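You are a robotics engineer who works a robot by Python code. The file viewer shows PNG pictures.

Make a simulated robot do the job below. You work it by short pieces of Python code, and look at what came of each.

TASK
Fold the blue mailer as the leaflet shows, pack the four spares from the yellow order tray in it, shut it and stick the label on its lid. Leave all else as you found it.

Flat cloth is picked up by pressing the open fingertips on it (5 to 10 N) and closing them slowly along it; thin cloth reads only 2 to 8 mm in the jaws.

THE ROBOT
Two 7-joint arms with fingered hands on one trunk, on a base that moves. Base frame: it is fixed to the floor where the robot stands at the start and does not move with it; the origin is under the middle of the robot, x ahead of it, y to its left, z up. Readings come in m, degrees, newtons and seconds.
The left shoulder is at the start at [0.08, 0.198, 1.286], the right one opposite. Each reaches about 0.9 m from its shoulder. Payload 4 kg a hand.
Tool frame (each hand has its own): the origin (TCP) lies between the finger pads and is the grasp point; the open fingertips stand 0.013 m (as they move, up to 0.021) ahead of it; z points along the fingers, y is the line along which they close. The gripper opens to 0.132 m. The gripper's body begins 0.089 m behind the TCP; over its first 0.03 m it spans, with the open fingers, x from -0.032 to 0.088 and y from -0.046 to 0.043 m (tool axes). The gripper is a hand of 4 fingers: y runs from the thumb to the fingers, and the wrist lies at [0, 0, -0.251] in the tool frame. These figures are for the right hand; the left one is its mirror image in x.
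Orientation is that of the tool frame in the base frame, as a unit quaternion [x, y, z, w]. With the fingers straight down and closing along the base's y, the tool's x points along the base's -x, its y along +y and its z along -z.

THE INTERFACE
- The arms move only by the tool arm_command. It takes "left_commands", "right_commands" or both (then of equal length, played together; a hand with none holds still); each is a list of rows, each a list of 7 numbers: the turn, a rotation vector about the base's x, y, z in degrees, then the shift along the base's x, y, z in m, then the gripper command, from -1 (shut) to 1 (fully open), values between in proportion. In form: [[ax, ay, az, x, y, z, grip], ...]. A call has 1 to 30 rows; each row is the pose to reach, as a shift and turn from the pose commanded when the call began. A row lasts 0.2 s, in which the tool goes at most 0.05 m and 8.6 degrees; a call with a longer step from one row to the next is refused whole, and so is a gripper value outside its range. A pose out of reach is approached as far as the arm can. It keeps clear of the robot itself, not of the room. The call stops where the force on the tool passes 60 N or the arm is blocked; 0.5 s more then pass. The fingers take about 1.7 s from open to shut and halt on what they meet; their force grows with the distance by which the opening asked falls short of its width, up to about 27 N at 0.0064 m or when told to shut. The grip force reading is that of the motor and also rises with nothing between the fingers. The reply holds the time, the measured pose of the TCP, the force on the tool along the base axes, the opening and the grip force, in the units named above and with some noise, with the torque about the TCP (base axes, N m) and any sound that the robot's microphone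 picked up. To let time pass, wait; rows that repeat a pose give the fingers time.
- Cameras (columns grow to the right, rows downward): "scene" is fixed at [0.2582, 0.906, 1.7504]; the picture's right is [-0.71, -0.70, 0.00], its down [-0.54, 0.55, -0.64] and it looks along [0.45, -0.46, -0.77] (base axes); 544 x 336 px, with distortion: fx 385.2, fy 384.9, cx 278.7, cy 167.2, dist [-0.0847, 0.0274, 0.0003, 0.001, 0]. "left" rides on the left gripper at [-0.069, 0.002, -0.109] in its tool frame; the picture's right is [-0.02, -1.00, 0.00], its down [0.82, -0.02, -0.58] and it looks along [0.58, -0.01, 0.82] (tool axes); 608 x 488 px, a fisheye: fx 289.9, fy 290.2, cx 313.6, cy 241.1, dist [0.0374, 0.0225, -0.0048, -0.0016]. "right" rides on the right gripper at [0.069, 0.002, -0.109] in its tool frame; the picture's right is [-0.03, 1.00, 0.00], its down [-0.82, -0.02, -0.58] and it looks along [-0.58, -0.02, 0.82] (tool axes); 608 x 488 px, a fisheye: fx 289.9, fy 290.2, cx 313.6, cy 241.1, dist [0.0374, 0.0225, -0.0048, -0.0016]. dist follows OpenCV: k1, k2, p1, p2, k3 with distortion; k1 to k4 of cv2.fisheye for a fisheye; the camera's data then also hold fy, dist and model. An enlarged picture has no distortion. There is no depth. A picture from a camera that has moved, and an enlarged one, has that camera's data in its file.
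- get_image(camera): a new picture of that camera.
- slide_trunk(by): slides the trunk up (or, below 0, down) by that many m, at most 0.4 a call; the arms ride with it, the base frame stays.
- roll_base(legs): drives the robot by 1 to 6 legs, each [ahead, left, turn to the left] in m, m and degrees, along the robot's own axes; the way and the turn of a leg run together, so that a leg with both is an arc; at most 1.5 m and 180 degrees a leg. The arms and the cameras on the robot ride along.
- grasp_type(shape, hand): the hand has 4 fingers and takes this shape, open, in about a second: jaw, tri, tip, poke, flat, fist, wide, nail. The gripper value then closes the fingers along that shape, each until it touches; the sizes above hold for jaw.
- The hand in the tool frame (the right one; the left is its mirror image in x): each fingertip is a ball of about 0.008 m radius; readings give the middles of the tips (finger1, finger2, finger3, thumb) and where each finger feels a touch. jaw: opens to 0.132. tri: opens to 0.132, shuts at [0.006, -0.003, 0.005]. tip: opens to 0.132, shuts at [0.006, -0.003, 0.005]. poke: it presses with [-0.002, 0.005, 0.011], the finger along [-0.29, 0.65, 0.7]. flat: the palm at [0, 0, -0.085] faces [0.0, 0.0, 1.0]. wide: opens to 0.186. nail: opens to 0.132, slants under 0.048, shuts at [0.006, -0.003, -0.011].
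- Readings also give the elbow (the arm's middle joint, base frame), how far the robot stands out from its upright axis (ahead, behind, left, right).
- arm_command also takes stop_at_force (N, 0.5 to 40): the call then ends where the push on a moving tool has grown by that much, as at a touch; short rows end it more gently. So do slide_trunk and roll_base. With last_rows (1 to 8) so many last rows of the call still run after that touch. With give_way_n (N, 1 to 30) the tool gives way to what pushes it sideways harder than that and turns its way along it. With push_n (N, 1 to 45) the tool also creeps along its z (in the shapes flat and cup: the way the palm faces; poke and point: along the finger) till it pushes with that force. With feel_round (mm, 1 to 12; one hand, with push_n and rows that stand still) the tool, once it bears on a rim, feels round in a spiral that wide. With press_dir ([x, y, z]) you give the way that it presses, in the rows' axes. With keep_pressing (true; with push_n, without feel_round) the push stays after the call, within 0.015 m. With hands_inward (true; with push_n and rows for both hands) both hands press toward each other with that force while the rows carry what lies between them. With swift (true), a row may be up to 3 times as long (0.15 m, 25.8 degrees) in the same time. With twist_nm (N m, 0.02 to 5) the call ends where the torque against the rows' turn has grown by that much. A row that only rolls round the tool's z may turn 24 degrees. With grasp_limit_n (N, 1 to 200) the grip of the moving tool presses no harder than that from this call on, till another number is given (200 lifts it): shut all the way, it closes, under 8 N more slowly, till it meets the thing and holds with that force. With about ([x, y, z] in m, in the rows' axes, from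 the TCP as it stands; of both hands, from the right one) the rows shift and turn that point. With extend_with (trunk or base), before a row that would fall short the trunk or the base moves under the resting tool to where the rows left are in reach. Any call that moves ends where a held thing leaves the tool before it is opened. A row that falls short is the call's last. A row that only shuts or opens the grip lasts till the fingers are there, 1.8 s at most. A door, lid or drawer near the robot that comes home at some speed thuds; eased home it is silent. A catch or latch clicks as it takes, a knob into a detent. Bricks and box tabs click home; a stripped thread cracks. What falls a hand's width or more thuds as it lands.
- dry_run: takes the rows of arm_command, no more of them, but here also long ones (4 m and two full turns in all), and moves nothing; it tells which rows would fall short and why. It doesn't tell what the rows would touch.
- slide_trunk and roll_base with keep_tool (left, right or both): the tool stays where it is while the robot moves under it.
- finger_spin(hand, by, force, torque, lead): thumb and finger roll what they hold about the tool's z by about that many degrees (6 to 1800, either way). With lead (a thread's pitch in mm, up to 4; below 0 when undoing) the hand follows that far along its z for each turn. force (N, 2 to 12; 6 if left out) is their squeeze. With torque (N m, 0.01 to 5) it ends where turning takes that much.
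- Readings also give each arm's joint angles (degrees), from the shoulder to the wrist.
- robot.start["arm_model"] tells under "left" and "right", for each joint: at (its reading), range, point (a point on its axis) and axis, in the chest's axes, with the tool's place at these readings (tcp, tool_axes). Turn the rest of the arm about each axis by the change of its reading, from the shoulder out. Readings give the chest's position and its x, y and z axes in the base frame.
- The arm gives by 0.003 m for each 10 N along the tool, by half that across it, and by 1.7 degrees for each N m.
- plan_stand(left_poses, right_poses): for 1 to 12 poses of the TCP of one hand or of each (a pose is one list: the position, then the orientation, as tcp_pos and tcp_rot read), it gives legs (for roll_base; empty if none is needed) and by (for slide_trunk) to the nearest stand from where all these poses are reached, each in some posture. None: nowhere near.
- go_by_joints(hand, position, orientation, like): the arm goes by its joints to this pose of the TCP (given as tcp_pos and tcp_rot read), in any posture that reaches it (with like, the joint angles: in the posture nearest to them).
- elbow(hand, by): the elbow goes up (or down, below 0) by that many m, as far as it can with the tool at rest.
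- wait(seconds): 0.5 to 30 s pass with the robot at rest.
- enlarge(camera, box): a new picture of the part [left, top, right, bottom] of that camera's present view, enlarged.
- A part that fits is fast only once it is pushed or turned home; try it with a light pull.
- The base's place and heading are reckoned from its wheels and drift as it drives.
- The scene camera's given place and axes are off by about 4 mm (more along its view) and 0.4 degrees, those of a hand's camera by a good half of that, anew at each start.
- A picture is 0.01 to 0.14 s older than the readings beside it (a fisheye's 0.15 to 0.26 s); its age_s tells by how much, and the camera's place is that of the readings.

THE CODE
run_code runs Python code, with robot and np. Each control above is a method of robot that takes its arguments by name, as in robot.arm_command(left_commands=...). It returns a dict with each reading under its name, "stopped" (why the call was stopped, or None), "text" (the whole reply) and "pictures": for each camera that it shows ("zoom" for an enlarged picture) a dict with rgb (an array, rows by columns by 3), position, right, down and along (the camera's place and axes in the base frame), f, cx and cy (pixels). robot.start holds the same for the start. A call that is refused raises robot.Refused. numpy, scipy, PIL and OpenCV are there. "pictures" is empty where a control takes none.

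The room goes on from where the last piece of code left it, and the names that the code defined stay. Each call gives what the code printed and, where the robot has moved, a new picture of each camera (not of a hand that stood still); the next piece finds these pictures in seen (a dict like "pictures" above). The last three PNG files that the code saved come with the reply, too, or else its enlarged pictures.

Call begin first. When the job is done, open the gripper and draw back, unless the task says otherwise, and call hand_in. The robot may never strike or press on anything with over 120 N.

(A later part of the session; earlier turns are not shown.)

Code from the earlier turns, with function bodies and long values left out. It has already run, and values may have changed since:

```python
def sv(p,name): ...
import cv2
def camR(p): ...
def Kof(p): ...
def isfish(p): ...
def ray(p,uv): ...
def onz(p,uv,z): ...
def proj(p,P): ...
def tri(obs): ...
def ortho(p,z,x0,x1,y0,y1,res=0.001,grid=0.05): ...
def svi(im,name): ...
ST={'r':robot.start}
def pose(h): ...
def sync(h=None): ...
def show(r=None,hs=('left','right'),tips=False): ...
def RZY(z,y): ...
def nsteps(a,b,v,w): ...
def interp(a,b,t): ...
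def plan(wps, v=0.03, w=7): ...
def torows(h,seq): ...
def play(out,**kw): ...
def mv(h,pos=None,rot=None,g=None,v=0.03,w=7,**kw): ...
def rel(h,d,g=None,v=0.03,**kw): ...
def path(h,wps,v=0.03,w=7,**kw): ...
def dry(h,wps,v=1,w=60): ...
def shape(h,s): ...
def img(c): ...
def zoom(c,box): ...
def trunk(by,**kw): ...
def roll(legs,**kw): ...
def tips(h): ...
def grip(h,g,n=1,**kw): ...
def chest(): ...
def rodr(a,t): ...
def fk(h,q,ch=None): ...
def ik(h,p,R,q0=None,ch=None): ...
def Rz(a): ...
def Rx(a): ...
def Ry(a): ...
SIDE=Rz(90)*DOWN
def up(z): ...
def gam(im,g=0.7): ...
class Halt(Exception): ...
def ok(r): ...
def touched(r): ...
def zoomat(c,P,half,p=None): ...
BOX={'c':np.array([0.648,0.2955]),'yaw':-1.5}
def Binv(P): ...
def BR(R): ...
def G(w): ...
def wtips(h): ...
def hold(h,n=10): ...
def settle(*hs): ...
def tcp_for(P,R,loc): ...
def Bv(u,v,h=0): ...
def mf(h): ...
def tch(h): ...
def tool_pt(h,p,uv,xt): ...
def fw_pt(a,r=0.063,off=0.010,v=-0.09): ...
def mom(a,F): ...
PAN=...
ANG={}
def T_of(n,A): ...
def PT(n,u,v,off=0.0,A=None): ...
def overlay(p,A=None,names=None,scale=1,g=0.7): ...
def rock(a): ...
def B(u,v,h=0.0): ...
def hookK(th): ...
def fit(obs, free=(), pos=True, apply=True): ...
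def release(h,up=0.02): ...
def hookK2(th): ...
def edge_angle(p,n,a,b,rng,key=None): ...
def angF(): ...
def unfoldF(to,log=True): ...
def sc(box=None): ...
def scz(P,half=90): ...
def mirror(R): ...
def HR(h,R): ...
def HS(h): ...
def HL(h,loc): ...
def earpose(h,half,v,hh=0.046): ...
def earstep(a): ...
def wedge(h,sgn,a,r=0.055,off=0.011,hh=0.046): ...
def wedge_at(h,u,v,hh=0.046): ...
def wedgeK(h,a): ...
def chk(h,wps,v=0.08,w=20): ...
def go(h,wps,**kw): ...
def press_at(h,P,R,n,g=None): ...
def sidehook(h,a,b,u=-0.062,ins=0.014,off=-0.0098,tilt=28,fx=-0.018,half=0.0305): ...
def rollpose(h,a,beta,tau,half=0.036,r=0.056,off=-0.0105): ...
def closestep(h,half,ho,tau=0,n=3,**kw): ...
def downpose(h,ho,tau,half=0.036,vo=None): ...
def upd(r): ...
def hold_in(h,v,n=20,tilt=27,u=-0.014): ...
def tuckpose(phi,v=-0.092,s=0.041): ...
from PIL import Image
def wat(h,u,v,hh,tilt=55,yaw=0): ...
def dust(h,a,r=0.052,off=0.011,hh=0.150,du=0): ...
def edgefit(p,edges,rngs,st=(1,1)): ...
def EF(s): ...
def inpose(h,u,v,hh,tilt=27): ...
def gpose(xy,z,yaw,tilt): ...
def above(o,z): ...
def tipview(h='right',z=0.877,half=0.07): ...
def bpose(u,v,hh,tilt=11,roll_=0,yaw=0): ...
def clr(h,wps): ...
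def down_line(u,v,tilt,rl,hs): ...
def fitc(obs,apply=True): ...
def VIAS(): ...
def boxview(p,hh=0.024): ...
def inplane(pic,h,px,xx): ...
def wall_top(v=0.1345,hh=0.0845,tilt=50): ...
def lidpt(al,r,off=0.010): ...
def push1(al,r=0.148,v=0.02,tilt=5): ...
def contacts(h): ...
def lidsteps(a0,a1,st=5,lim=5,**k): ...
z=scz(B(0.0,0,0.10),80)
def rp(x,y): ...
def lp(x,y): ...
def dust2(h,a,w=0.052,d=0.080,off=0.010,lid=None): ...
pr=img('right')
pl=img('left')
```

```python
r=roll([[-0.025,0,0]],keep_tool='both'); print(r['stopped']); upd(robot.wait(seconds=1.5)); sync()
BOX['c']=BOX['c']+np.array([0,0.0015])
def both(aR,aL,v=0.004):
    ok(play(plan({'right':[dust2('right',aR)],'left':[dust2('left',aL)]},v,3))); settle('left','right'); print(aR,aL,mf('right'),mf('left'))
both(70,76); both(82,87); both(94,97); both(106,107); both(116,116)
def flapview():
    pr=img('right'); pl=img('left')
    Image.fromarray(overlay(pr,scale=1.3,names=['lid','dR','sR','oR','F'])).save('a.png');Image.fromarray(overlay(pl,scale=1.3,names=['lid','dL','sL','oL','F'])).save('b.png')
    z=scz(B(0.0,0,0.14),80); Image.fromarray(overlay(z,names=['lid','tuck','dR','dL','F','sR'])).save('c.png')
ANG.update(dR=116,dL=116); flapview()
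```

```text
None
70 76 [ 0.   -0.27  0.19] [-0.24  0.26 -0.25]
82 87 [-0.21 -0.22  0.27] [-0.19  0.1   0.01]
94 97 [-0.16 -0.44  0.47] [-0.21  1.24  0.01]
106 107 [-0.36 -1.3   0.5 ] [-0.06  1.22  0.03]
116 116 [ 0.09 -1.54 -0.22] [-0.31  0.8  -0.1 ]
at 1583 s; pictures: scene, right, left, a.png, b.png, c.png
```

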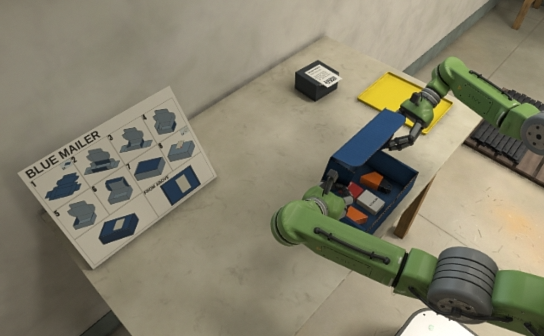

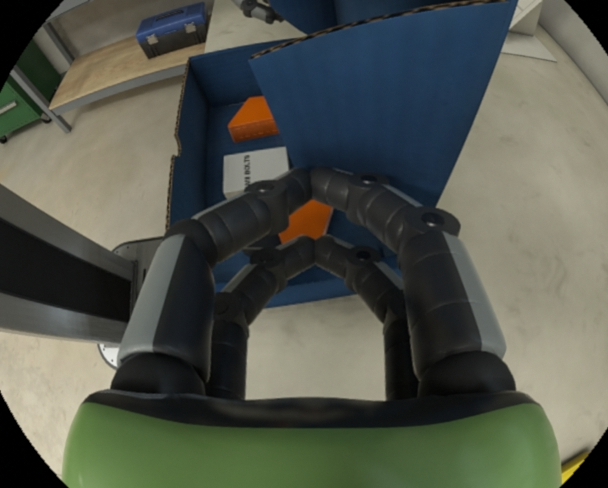

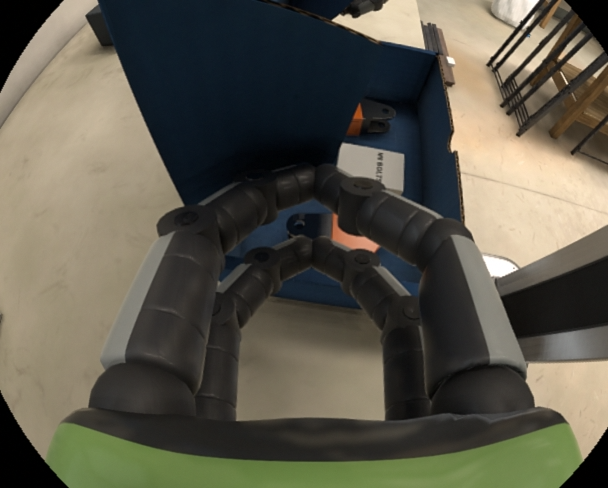

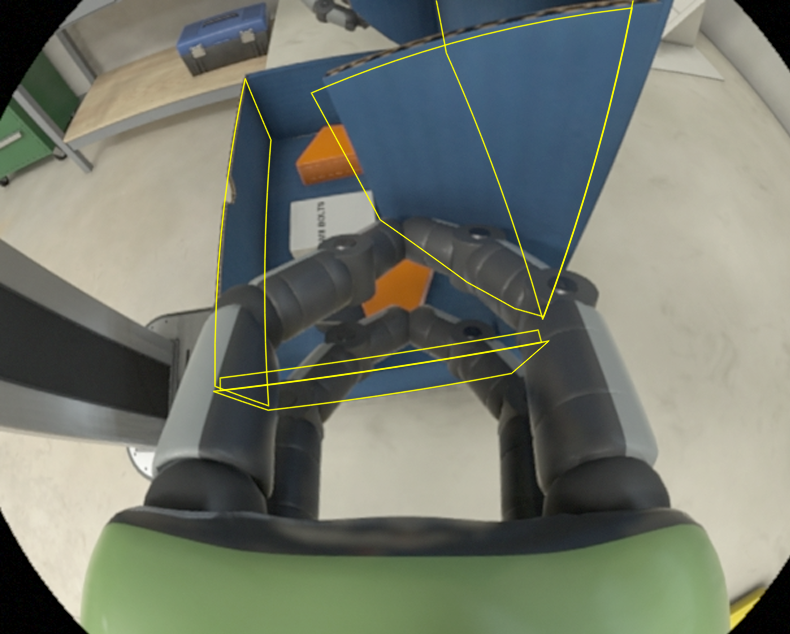

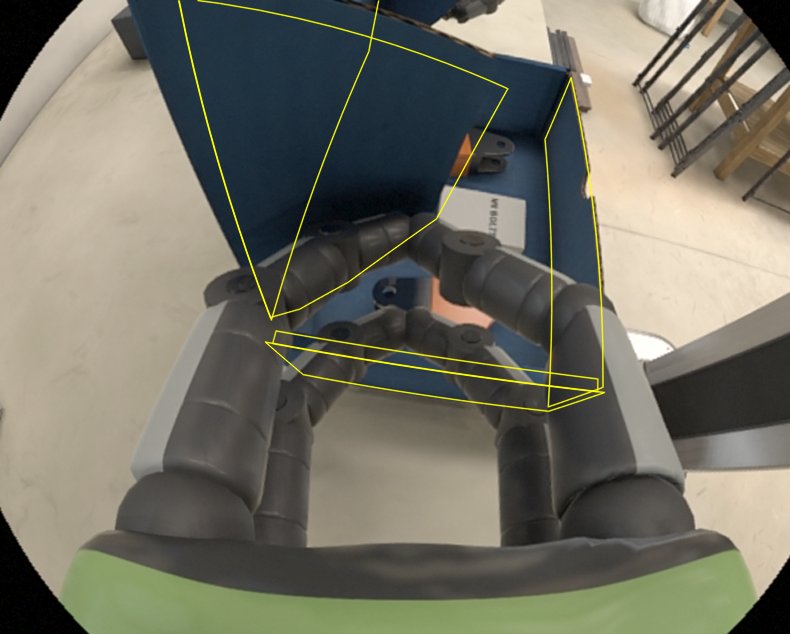

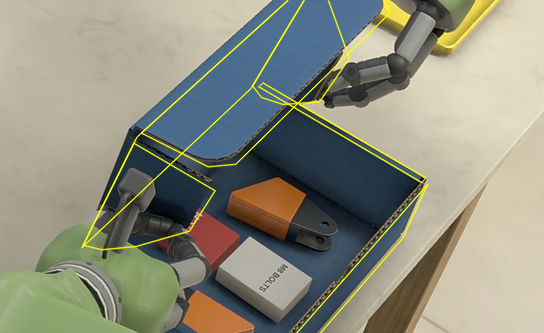

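```python
ANG['lid']=9
both(122,122); ANG['lid']=8; both(128,127); both(133,131)
ANG.update(dR=131,dL=129,lid=7); flapview()
pr=img('right'); print(edgefit(pr,EF(-1)[2:],{'lid':(0,14)},(0.25,)))
```

```text
122 122 [-0.15 -1.27 -0.01] [-0.17  1.77 -0.55]
128 127 [-0.01 -1.65  0.07] [-0.18  1.37  0.17]
133 131 [-0.52 -1.43  0.47] [-0.58  1.24 -0.13]
({'lid': 0.0}, 35, 7)
at 1587 s; pictures: scene, right, left, a.png, b.png, c.png
```

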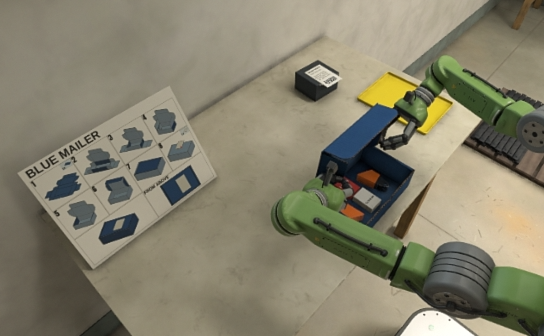

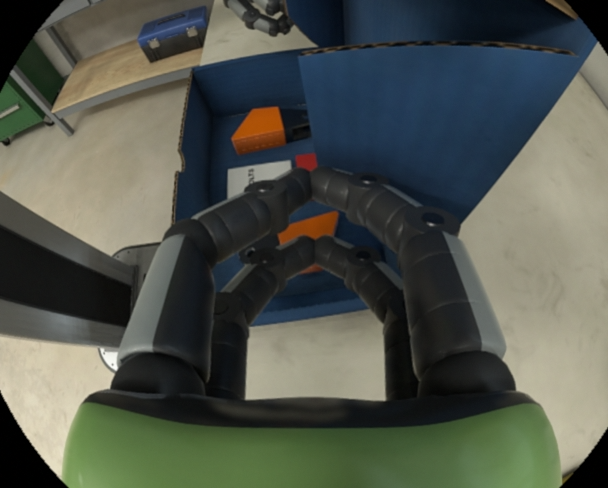

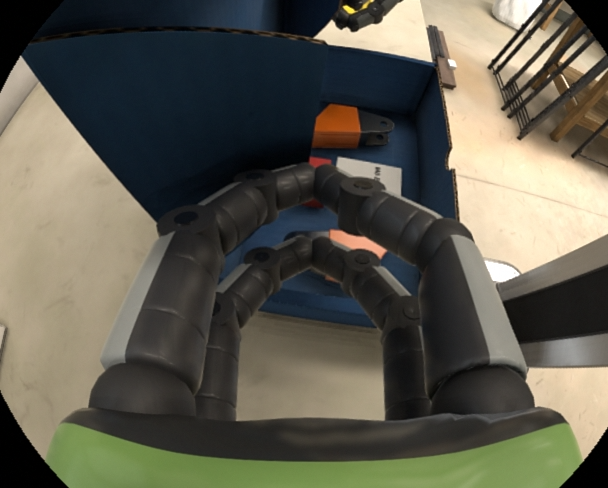

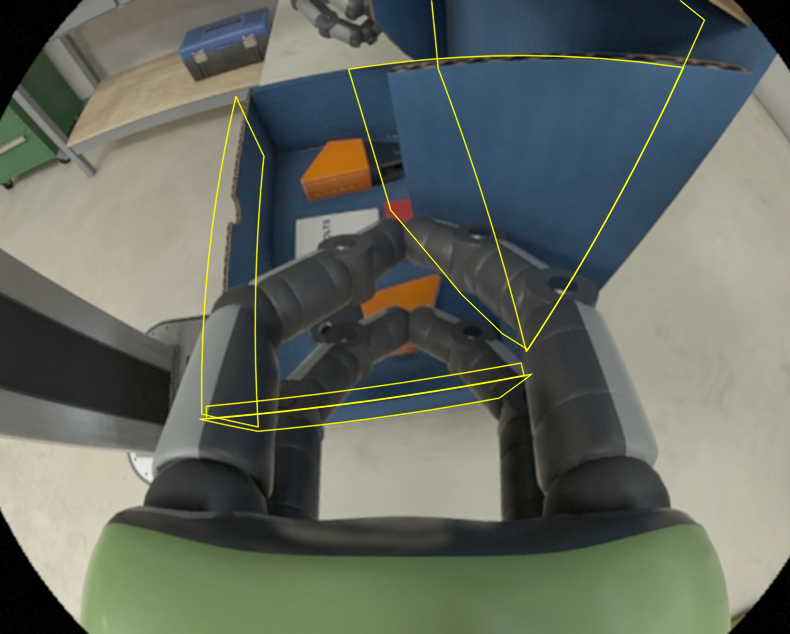

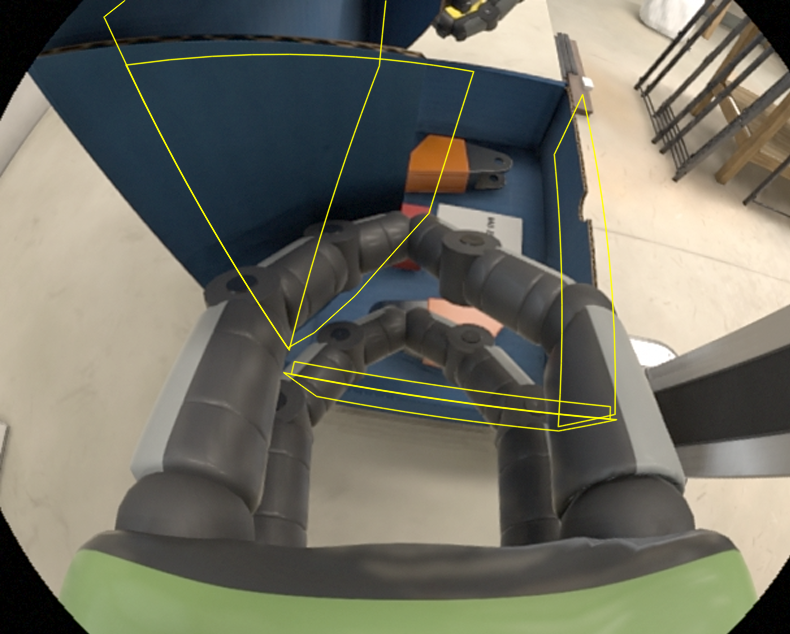

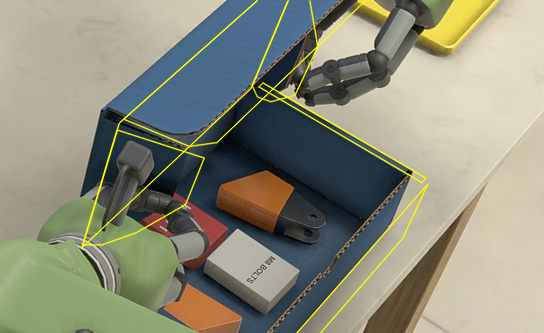

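```python
pr=seen['right']; pl=seen['left']
fit([(pr,(299,55),1,'dR',0.295,-0.186),(pr,(578,53),1,'dR',0.317,-0.119),(pl,(327,43),1,'dL',0.295,0.186),(pl,(22,47),1,'dL',0.317,0.119),(pr,(192,68),1,'F',PAN['F'][3][1][0] if abs(PAN['F'][3][1][0])>0.1 else PAN['F'][3][2][0],0.130),(pl,(436,63),1,'F',PAN['F'][3][1][0] if abs(PAN['F'][3][1][0])>0.1 else PAN['F'][3][2][0],-0.130)],free=('lid','dR','dL'))
print(PAN['F'][3]); flapview()
```

```text
box [0.5438 0.2718] 2.08 {'lid': 3.9, 'dR': 120.5, 'dL': 124.9} res [ 0.2  1.5  6.2 22.4  4.5  7. ]
[(-0.0845, -0.128), (-0.16, -0.128), (-0.16, 0.128), (-0.0845, 0.128)]
at 1587 s; pictures: a.png, b.png, c.png
```

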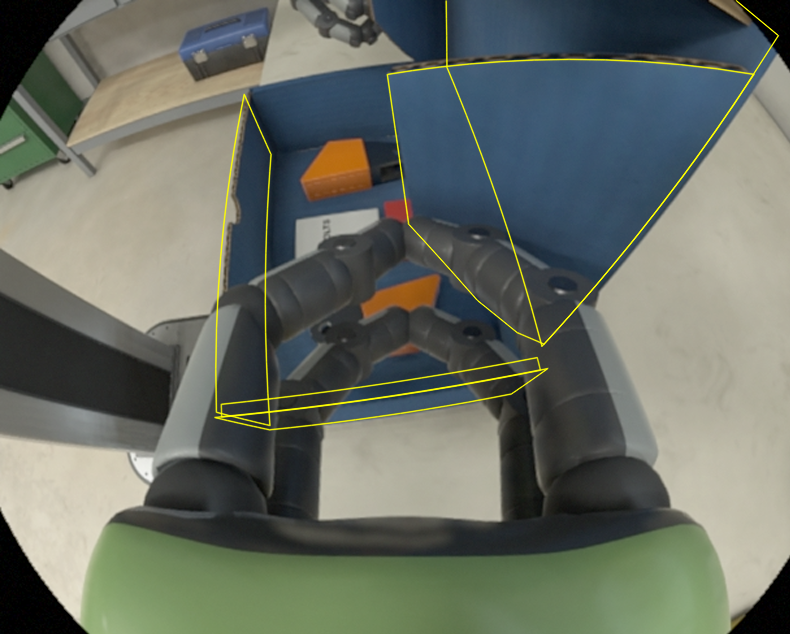

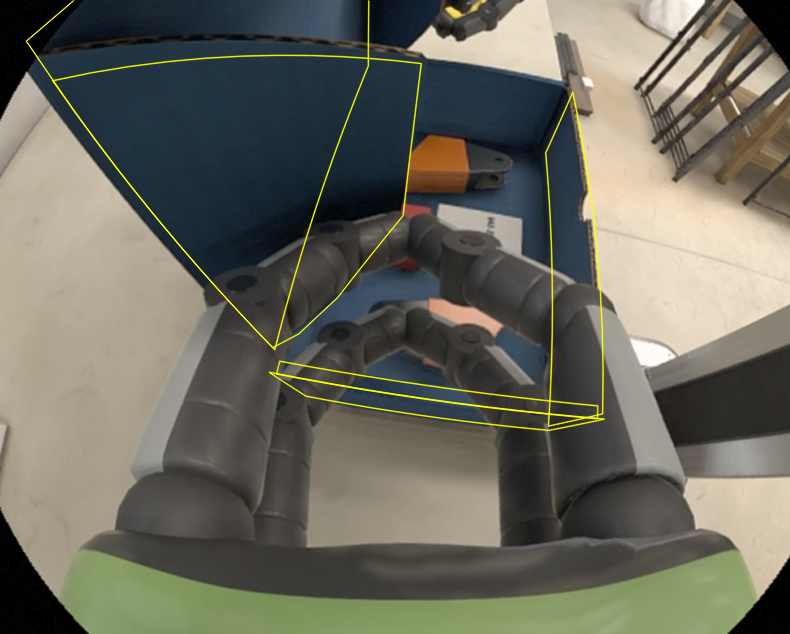

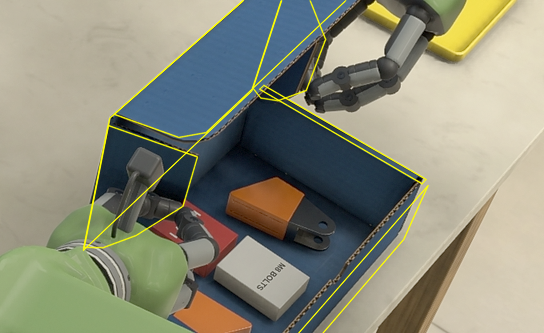

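```python
ok(play(plan({h:[wat(h,0.025,0.13,0.145,56,-8),wat(h,0.022,0.17,0.147,56,-8)] for h in ('left','right')},0.005,3))); settle('left','right'); upd(robot.wait(seconds=0.5))
pr=img('right'); pl=img('left')
Image.fromarray(cv2.resize(gam(pr['rgb'],0.6)[0:260,140:470],None,fx=3,fy=3,interpolation=cv2.INTER_CUBIC)).save('a.png')
Image.fromarray(cv2.resize(gam(pl['rgb'],0.6)[0:260,170:500],None,fx=3,fy=3,interpolation=cv2.INTER_CUBIC)).save('b.png')
z=scz(B(0.0,0,0.14),80); Image.fromarray(gam(z['rgb'],0.7)).save('c.png')
```

```text
at 1592 s; pictures: scene, right, left, a.png, b.png, c.png
```

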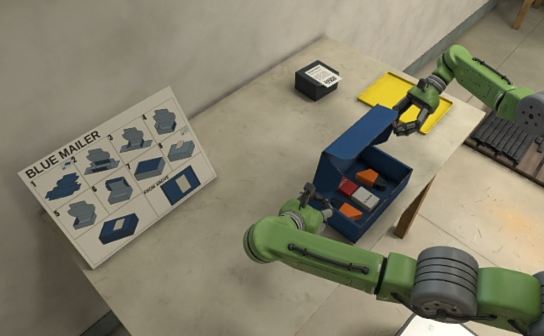

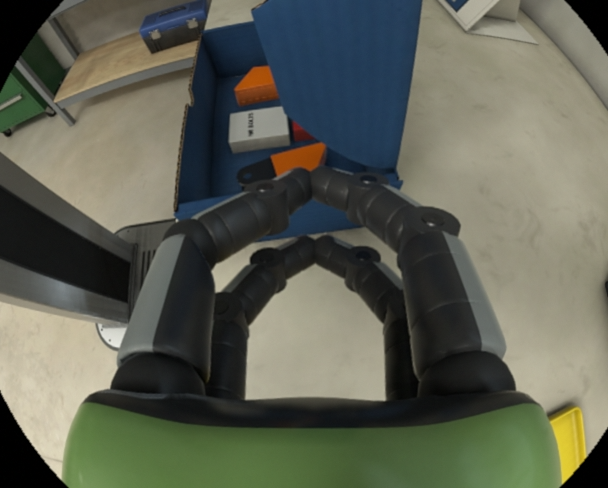

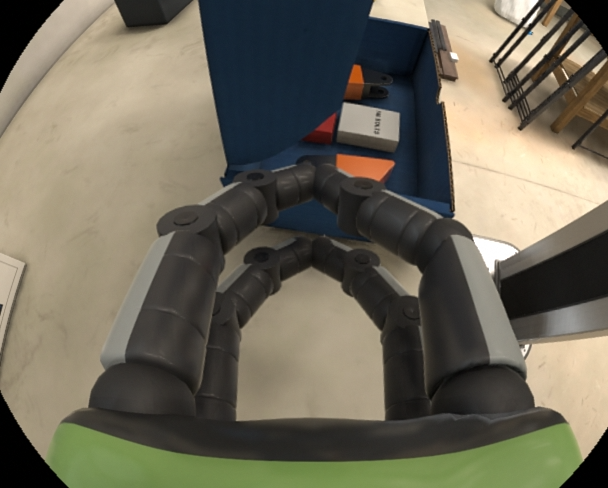

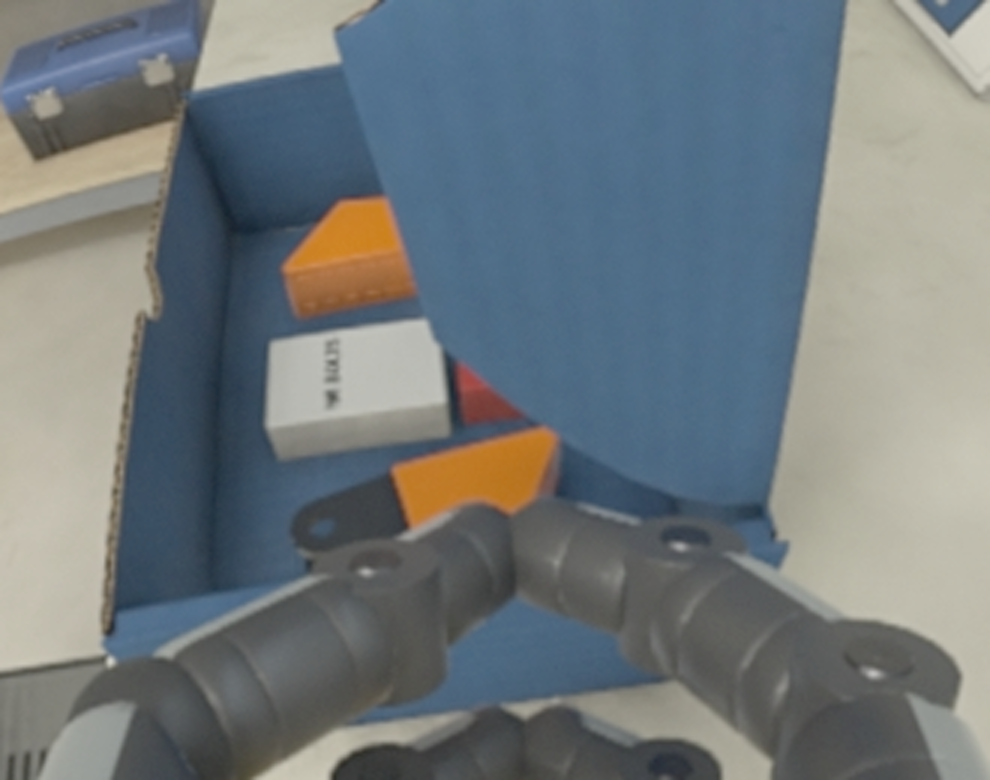

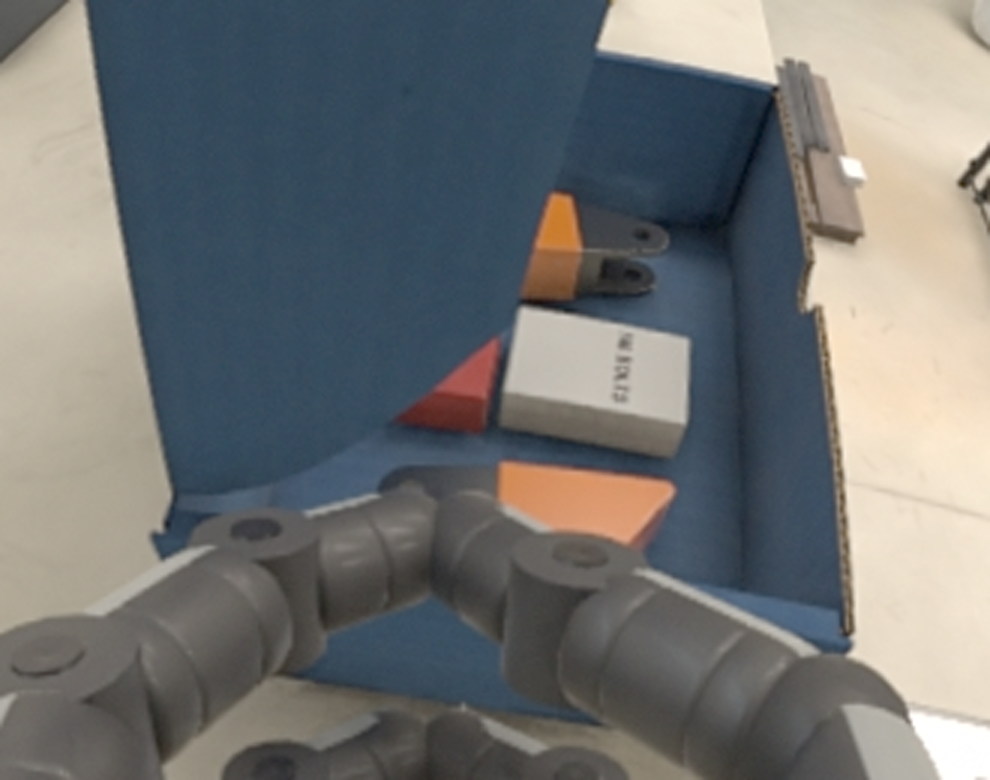

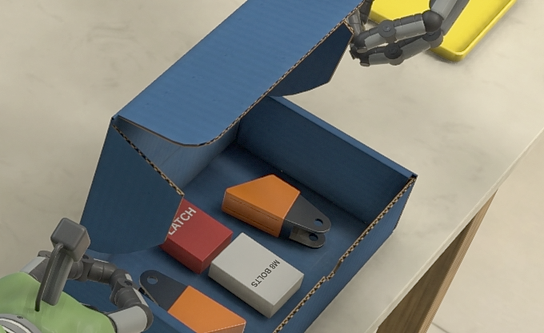

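```python
def rp(x,y): return (140+(x+0.5)/3-0.5,(y+0.5)/3-0.5)
def lp(x,y): return (170+(x+0.5)/3-0.5,(y+0.5)/3-0.5)
fitc([(pr,rp(104,645),1,(-0.0845,-0.132,0.0765)),(pr,rp(788,543),1,(0.0845,-0.132,0.0765)),(pl,lp(152,535),1,(0.0845,0.132,0.0765)),(pl,lp(852,648),1,(-0.0845,0.132,0.0765))])
fit([(pr,rp(336,31),1,'dR',0.295,-0.186),(pr,rp(440,345),1,'dR',0.235,-0.186),(pr,rp(842,0),1,'lid',0.285,-0.119)][:2]+[(pl,lp(611,3),1,'dL',0.295,0.186),(pl,lp(508,325),1,'dL',0.235,0.186)],free=('lid','dR','dL'),pos=False,apply=False)
# scene camera alone
fit([(z,(113,117),1,'lid',0.325,0.119),(z,(184,194),1,'dL',0.295,0.186),(z,(166,240),1,'dL',0.235,0.186),(z,(329,82),1,'dR',0.235,-0.186),(z,(416,176),1,'F',-0.16,-0.130),(z,(266,96),1,'lid',0.163,-0.119)],free=('lid','dR','dL'),pos=True,apply=False)
ANG.update(lid=8,dR=90,dL=92); flapview()
```

```text
{'c': array([0.5543, 0.2717]), 'yaw': np.float64(1.438513691120307), 'tilt': 0} [ 0.5  0.4  0.3  2.1  3.1  2.4 -3.1  1.3]
box [0.5543 0.2717] 1.44 {'lid': 9.8, 'dR': 94.2, 'dL': 97.9} res [ 5.2  2.9 10.3  2.3]
box [0.5491 0.27  ] 1.44 {'lid': 6.6, 'dR': 99.1, 'dL': 93.5} res [ 1.1  0.9  0.2  0.4  9.2 18.1]
at 1592 s; pictures: a.png, b.png, c.png
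```

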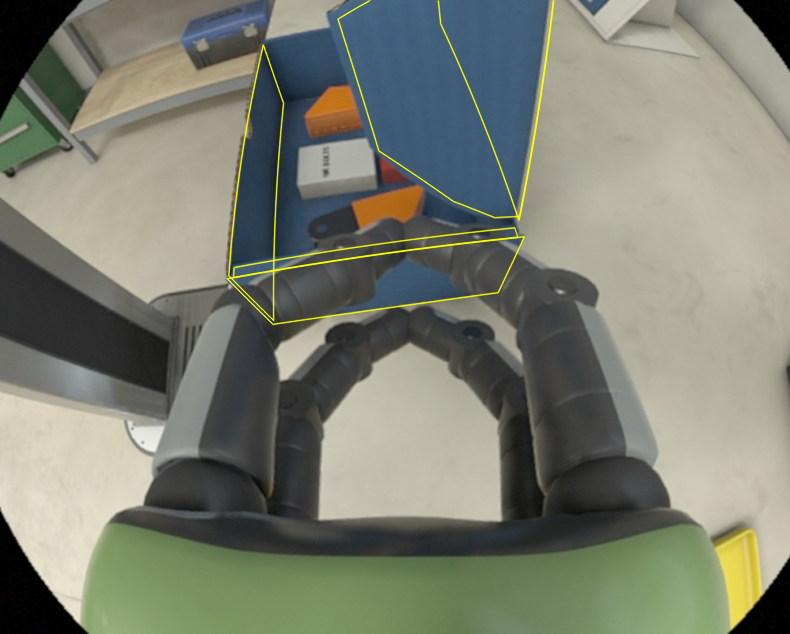

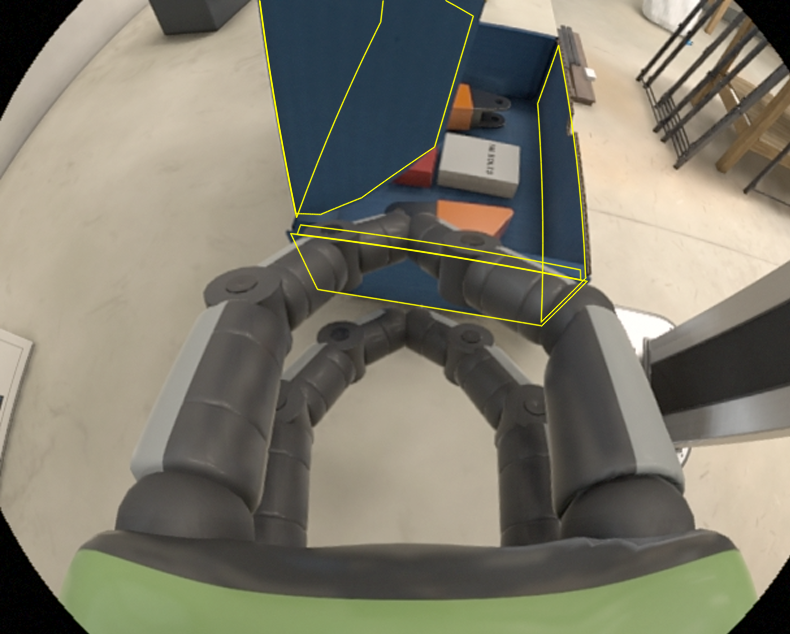

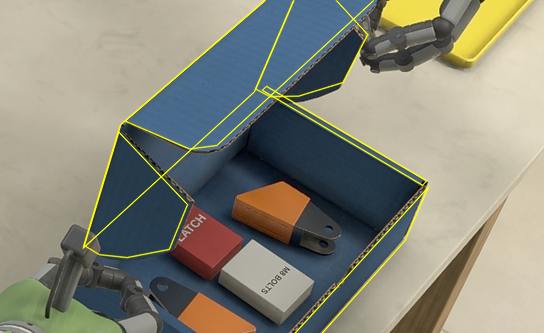

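```python
w=[wat('right',0.02,0.225,0.15,35,-8),bpose(-0.01,-0.235,0.15,5,8,-55),bpose(-0.045,-0.20,0.15,12,0,-10),bpose(-0.09,-0.10,0.14,24),bpose(-0.085,-0.01,0.125,32)]
clr('right',w)
go('right',w,v=0.02,w=7); grip('right',1,9); settle('right'); upd(robot.wait(seconds=0.5))
pr=img('right'); Image.fromarray(overlay(pr,scale=1.7,names=['lid','dR','dL','sR','sL','F','tuck'])).save('a.png')
```

```text
[  23.    7.   74.   16.   83. -132.   38.] 0.0 [0.227 0.373]
   [   8.   -9.   78.   44.   61. -144.   14.] 0.0 [0.202 0.311]
   [   1.  -23.   69.   76.   55. -143.  -26.] 0.0 [0.198 0.255]
   [ -18.  -36.   58.  101.   37. -125.  -32.] 0.0 [0.229 0.213]
   [ -37.  -31.   52.   99.   19. -113.  -22.] 0.0 [0.251 0.212]
at 1603 s; pictures: scene, right, a.png
```

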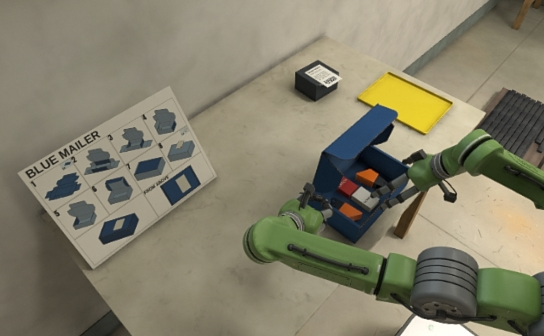

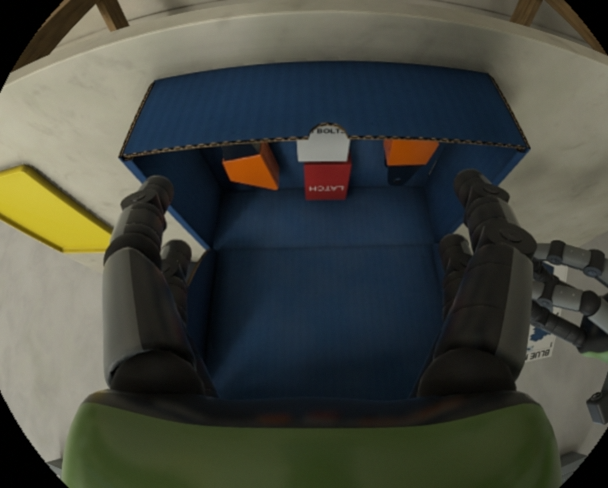

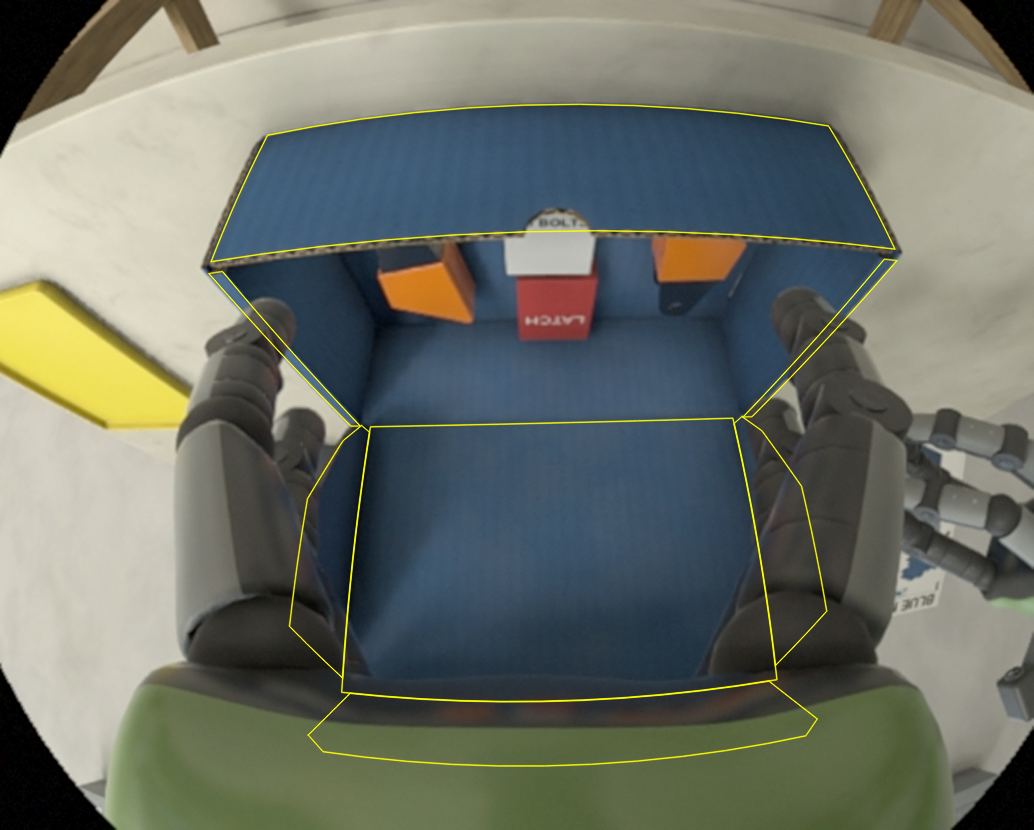

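```python
go('left',[wat('left',0.02,0.25,0.16,50,-10)],v=0.02)
out=[]
for s,nm in ((-1,'a.png'),(1,'b.png')):
    go('right',[bpose(-0.085,s*0.121-0.002,0.125,38)],v=0.025); settle('right'); upd(robot.wait(seconds=0.5))
    pr=img('right'); out.append(pr); print(Binv(pr['position']))
    zz=zoom('right',[230,190,400,400]); out.append(zz)
    im=np.hstack([gam(zz['rgb'],0.55),overlay(zz,names=['dR','dL','sR','sL','lid'],g=0.55)]); Image.fromarray(im).save(nm)
```

```text
[-0.2096 -0.1202  0.1707]
[-0.2087  0.1195  0.1715]
at 1610 s; pictures: scene, right, left, a.png, b.png
```

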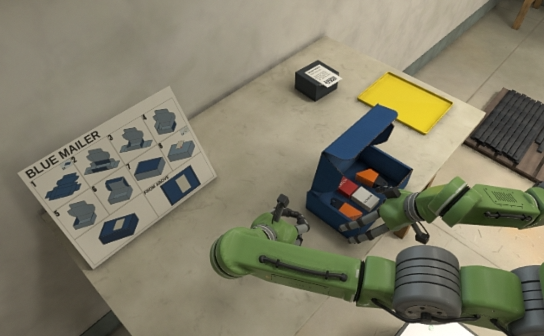

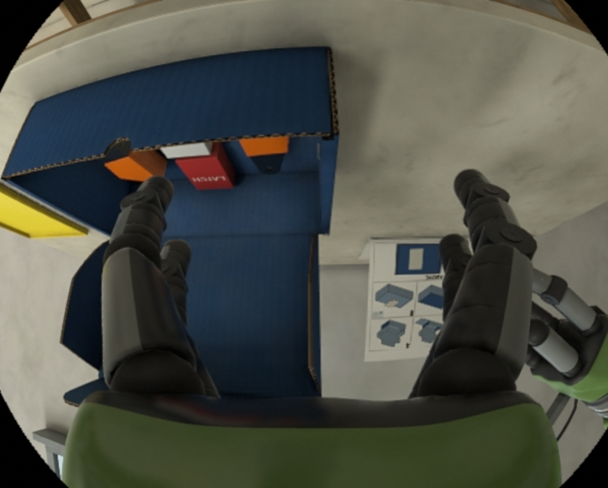

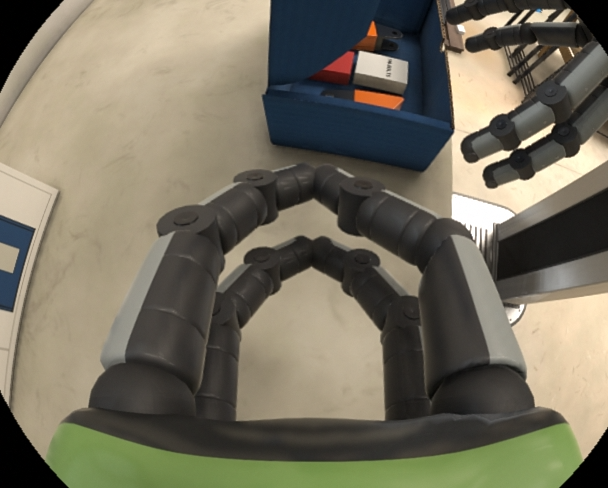

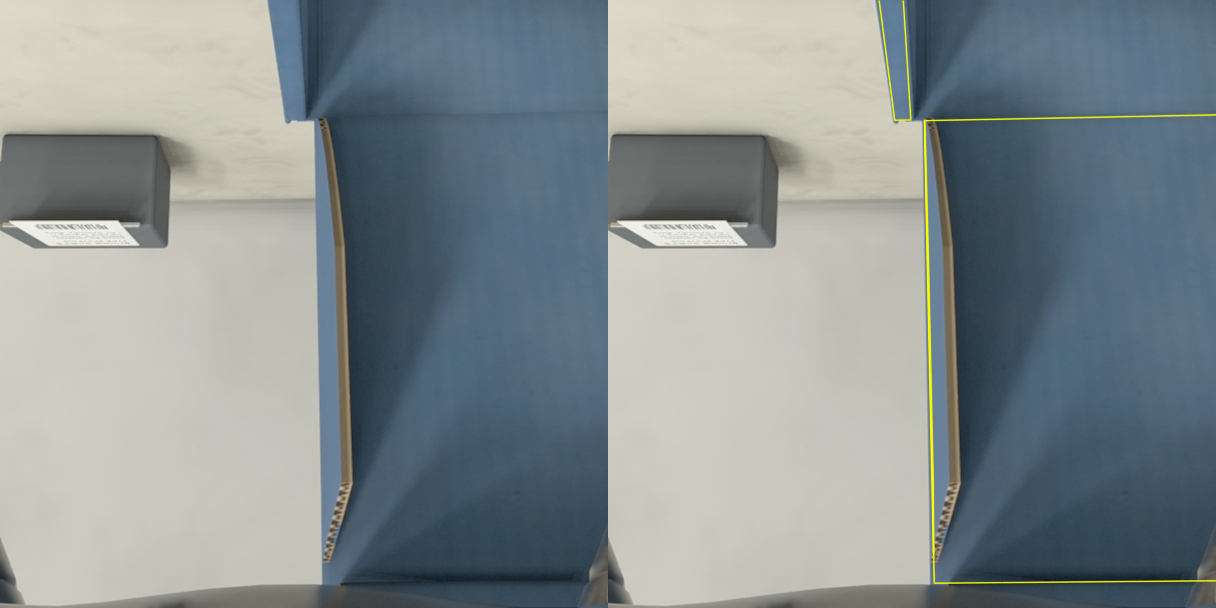

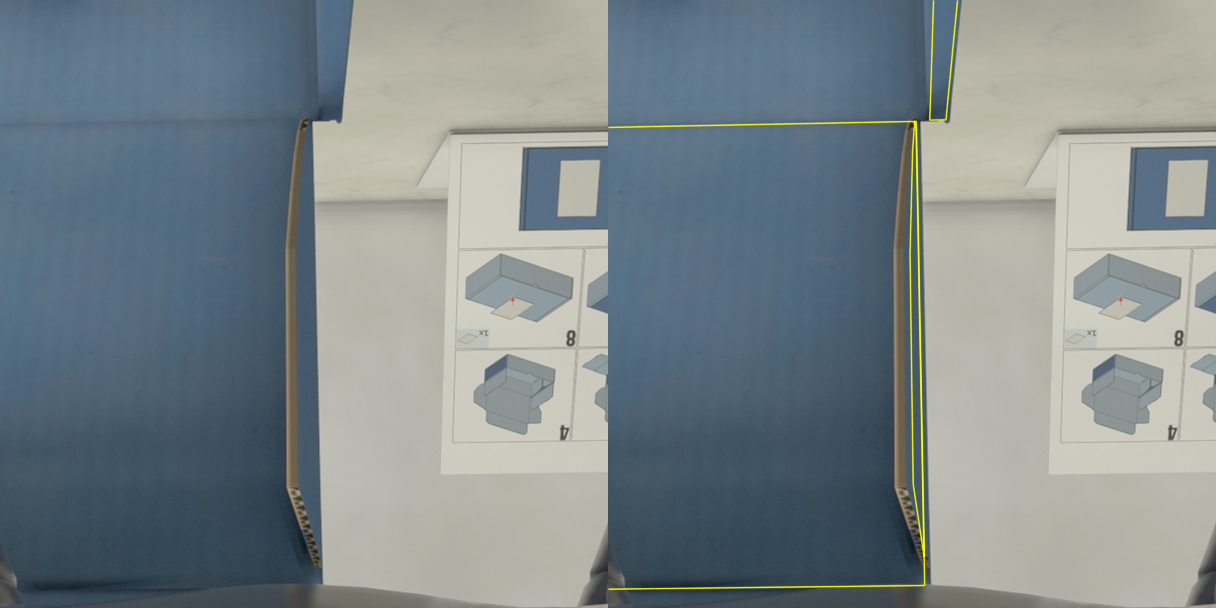

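```python
ANG.update(lid=8.5,dR=95,dL=95)
from scipy.optimize import brentq
DD=0.066
def corner(al,ph,s2=0.040,D=DD,off=0.009):
    A={'lid':al,'tuck':ph}
    Bc=Binv(PT('tuck',0.325+s2,0,-off-0.001,A))[[0,2]]
    fa=lambda s1: Binv(PT('lid',0.325-s1,0,-off-0.001,A))[[0,2]]
    s1=brentq(lambda s:np.linalg.norm(fa(s)-Bc)-D,0.0,0.09); Ac=fa(s1); y=(Bc-Ac)/D
    return Ac,Bc,s1,np.degrees(np.arctan2(-y[1],-y[0]))
def jawpose(Ac,th,v=0.055,D=DD):
    R=BR(Ry(-th)*SIDE); return tcp_for(B(Ac[0],v,Ac[1]),R,[0,-D/2,0.005]),R
def cpose(al,ph,**k):
    Ac,Bc,s1,th=corner(al,ph,**k); return jawpose(Ac,th)
for a,p_ in ((48,70),(52,80),(55,92),(58,104),(66,105),(71,104)): print(a,p_,[np.round(x,4) for x in corner(a,p_)])
for bx in (0.04,0.06):
    c,C=chest(); ch=(c+np.array([bx-ST['r']['robot x, y, heading'][0],0,0]),C); print(bx)
    for h,W in (('left',[wall_top(0.18,0.13),wall_top()]),('right',[push1(3,0.205,0.03),push1(3,v=0.03),push1(75,v=0.05),cpose(48,70),cpose(58,104),cpose(71,104),jawpose(lidpt(92,0.144),22)])):
        q=None
        for p,R in W:
            q,e=ik(h,p,R,q0=q,ch=ch); P=fk(h,q,ch)[2]; print('  ',h,q.round(0),round(e,1),np.linalg.norm(P[2:4,:2]-ch[0][:2],axis=1).round(3))
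```

```text
48 70 [array([-0.0092,  0.1765]), array([-0.0752,  0.1773]), np.float64(0.026), np.float64(-0.6943)]
52 80 [array([-0.0138,  0.1678]), array([-0.0792,  0.1591]), np.float64(0.0289), np.float64(7.5247)]
55 92 [array([-0.0142,  0.1594]), array([-0.0783,  0.1435]), np.float64(0.0341), np.float64(13.9846)]
58 104 [array([-0.0122,  0.15  ]), array([-0.0749,  0.1294]), np.float64(0.0416), np.float64(18.2165)]
66 105 [array([-0.0209,  0.1354]), array([-0.0802,  0.1063]), np.float64(0.0423), np.float64(26.2085)]
71 104 [array([-0.0264,  0.1262]), array([-0.0829,  0.092 ]), np.float64(0.0416), np.float64(31.2165)]
0.04
   left [  23.   -5.   77.   16.   96. -133.   33.] 0.0 [0.201 0.339]
   left [  18.   -7.   71.   21.   90. -122.   27.] 0.0 [0.198 0.323]
   right [ -23.   39.   58.   19.   55. -144.  -12.] 0.0 [0.235 0.338]
   right [ -23.   34.   52.   26.   50. -137.  -17.] 0.0 [0.231 0.336]
   right [ -32.   -7.   69.   51.   50. -139.   -7.] 0.0 [0.218 0.234]
   right [ -32.    0.   71.   46.   74. -163.  -76.] 0.0 [0.213 0.249]
   right [ -38.  -11.   55.   78.   40. -136.  -97.] 0.0 [0.225 0.21 ]
   right [ -44.  -20.   46.   90.   17. -114. -105.] 0.0 [0.241 0.199]
   right [ -44.  -21.   47.   87.   25. -119. -101.] 0.0 [0.243 0.2  ]
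0.06
   left [  24.  -11.   82.   18.   97. -135.   34.] 0.0 [0.189 0.324]
   left [  18.  -14.   75.   23.   91. -123.   27.] 0.0 [0.188 0.307]
   right [ -24.   33.   66.   18.   57. -146.   -9.] 0.0 [0.228 0.323]
   right [ -24.   28.   60.   25.   51. -139.  -15.] 0.0 [0.224 0.32 ]
   right [ -34.  -13.   74.   51.   50. -138.   -6.] 0.0 [0.224 0.224]
   right [ -33.   -5.   76.   46.   74. -163.  -75.] 0.0 [0.217 0.237]
   right [ -40.  -16.   59.   78.   39. -136.  -95.] 0.0 [0.233 0.204]
   right [ -47.  -24.   50.   91.   16. -114. -103.] 0.0 [0.251 0.201]
   right [ -47.  -26.   51.   87.   25. -119.  -98.] 0.0 [0.253 0.202]
at 1610 s; pictures: none, as the robot has not moved
```

```python
go('right',[bpose(-0.085,0.02,0.16,30)+(-1,)],v=0.025); grip('right',-1,5)
r=roll([[0.024,0,0]],keep_tool='both'); print(r['stopped']); upd(robot.wait(seconds=1.5)); sync(); print(ST['r']['robot x, y, heading'])
go('left',[wat('left',0.0,0.19,0.13,50,-5)+(G(0.124),),wall_top(0.135,0.100),wall_top(0.130,0.092)],v=0.012,w=5); settle('left'); upd(robot.wait(seconds=0.5))
pl=img('left'); Image.fromarray(overlay(pl,scale=1.6,names=['F','K','sL','oL'])).save('a.png'); print(Binv(wtips('left'))[[0,3]])
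```

```text
None
[0.0439, 0.2832, 0.0]
[[ 0.0692  0.1297  0.0919]
 [-0.0709  0.1301  0.0921]]
at 1621 s; pictures: scene, right, left, a.png
```

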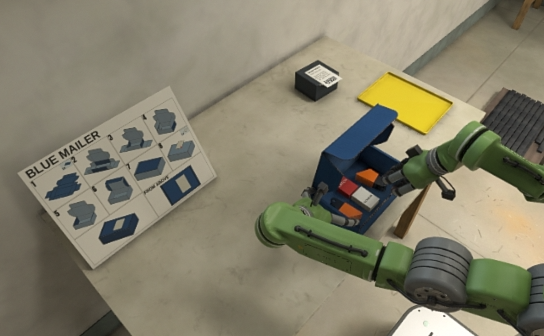

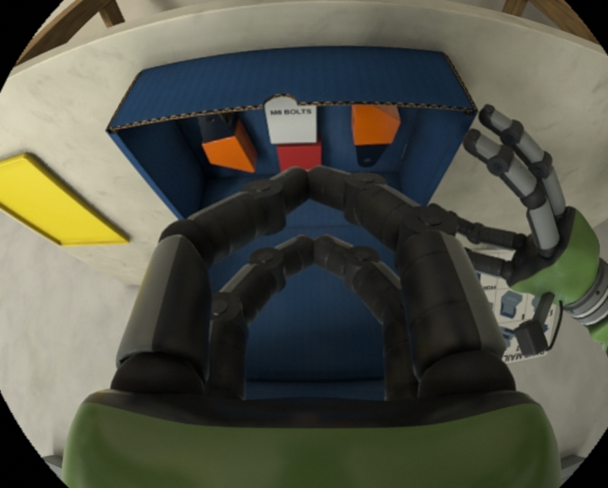

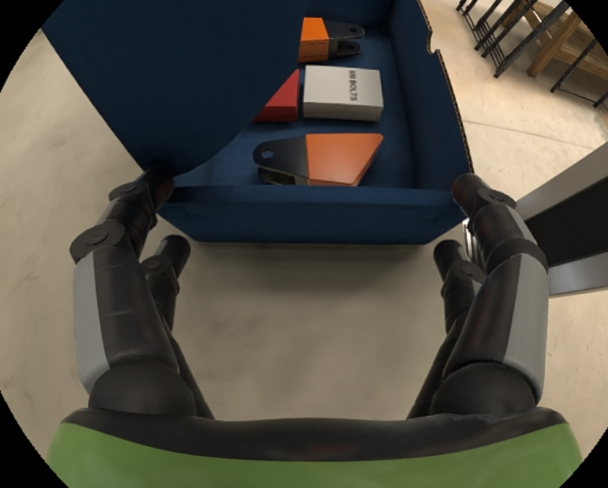

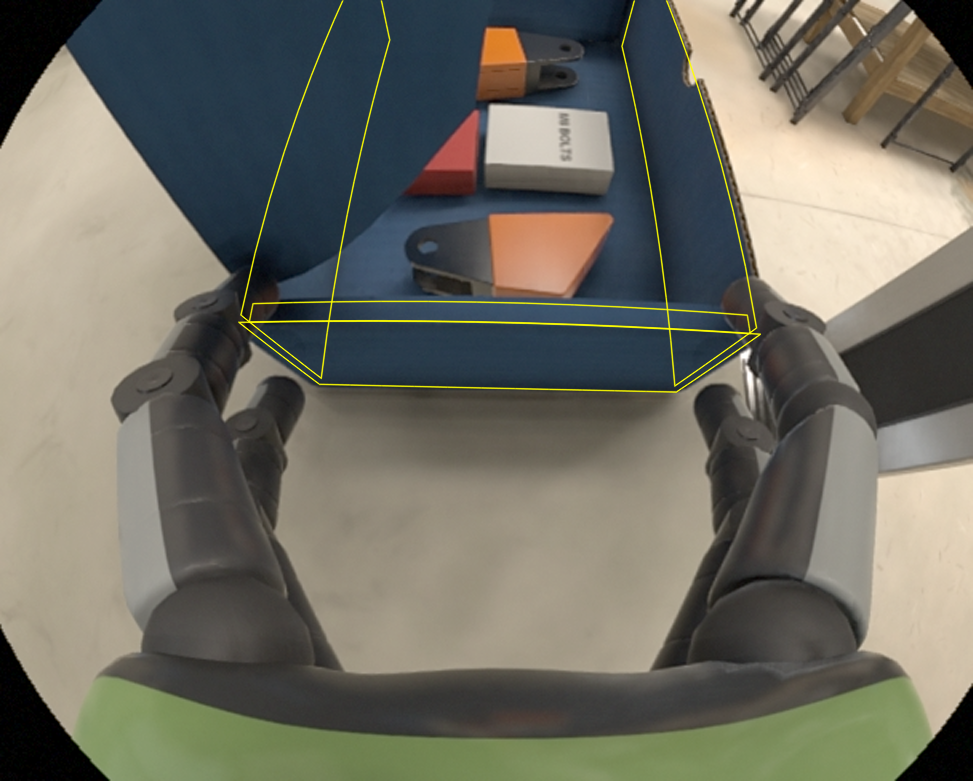

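```python
BOX['c']=BOX['c']+np.array([0.001,0.0008])
w=[bpose(-0.085,0.02,0.22,28),bpose(-0.05,0.03,0.285,32),bpose(0.02,0.03,0.288,22),bpose(0.075,0.03,0.287,12),push1(2,0.205,0.03),push1(2,0.148,0.03)]
go('right',w,v=0.02,w=6)
go('left',[wall_top(0.1312,0.091)],v=0.003); settle('left')
r=rel('left',[0,0,-0.012],v=0.001,stop_at_force=3); print(r['stopped']); settle('left')
for n in (8,20):
    hold('left',n); upd(robot.wait(seconds=0.5))
print(mf('left'),ST['r']['left_moment']); [print(c) for c in contacts('left')]
a=lidsteps(4,40,st=4,lim=4,v=0.04)
ANG['lid']=a
z=scz(B(0.0,0,0.14),80); Image.fromarray(overlay(z,names=['lid','tuck','dR','dL'])).save('a.png')
Image.fromarray(gam(img('left')['rgb'],0.6)).save('b.png')
```

```text
stopped in row 9 (left hand): the force on the tool changed by as much as was asked; the commanded pose now lies on the row's line, as far along as the tool got
[-2.8   0.97 21.2 ] [-0.37, 0.25, 0.07]
(0, array([0.0785, 0.1306, 0.0762]), array([0.0719, 0.1342, 0.0828]))
(3, array([-0.0738,  0.1302,  0.0744]), array([-0.0693,  0.1319,  0.0832]))
8.0 [ 0.21 -0.1  -0.01] [-4.14  1.09 19.24]
12.0 [-0.09  0.23 -0.28] [-3.36  0.3  21.68]
16.0 [ 0.19 -0.15  0.56] [-2.84  0.85 22.05]
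20.0 [ 0.67 -0.08  0.07] [-2.17  0.62 20.85]
24.0 [ 1.16 -0.36 -0.14] [-1.5   1.13 19.15]
28.0 [ 1.24 -0.42  1.23] [-1.89  0.86 18.31]
32.0 [1.16 0.56 0.12] [-1.11  1.92 20.66]
36.0 [ 0.93 -0.15  0.51] [-2.48  1.47 21.1 ]
40.0 [1.38 0.79 1.03] [-1.47  1.68 21.31]
at 1650 s; pictures: scene, right, left, a.png, b.png
```

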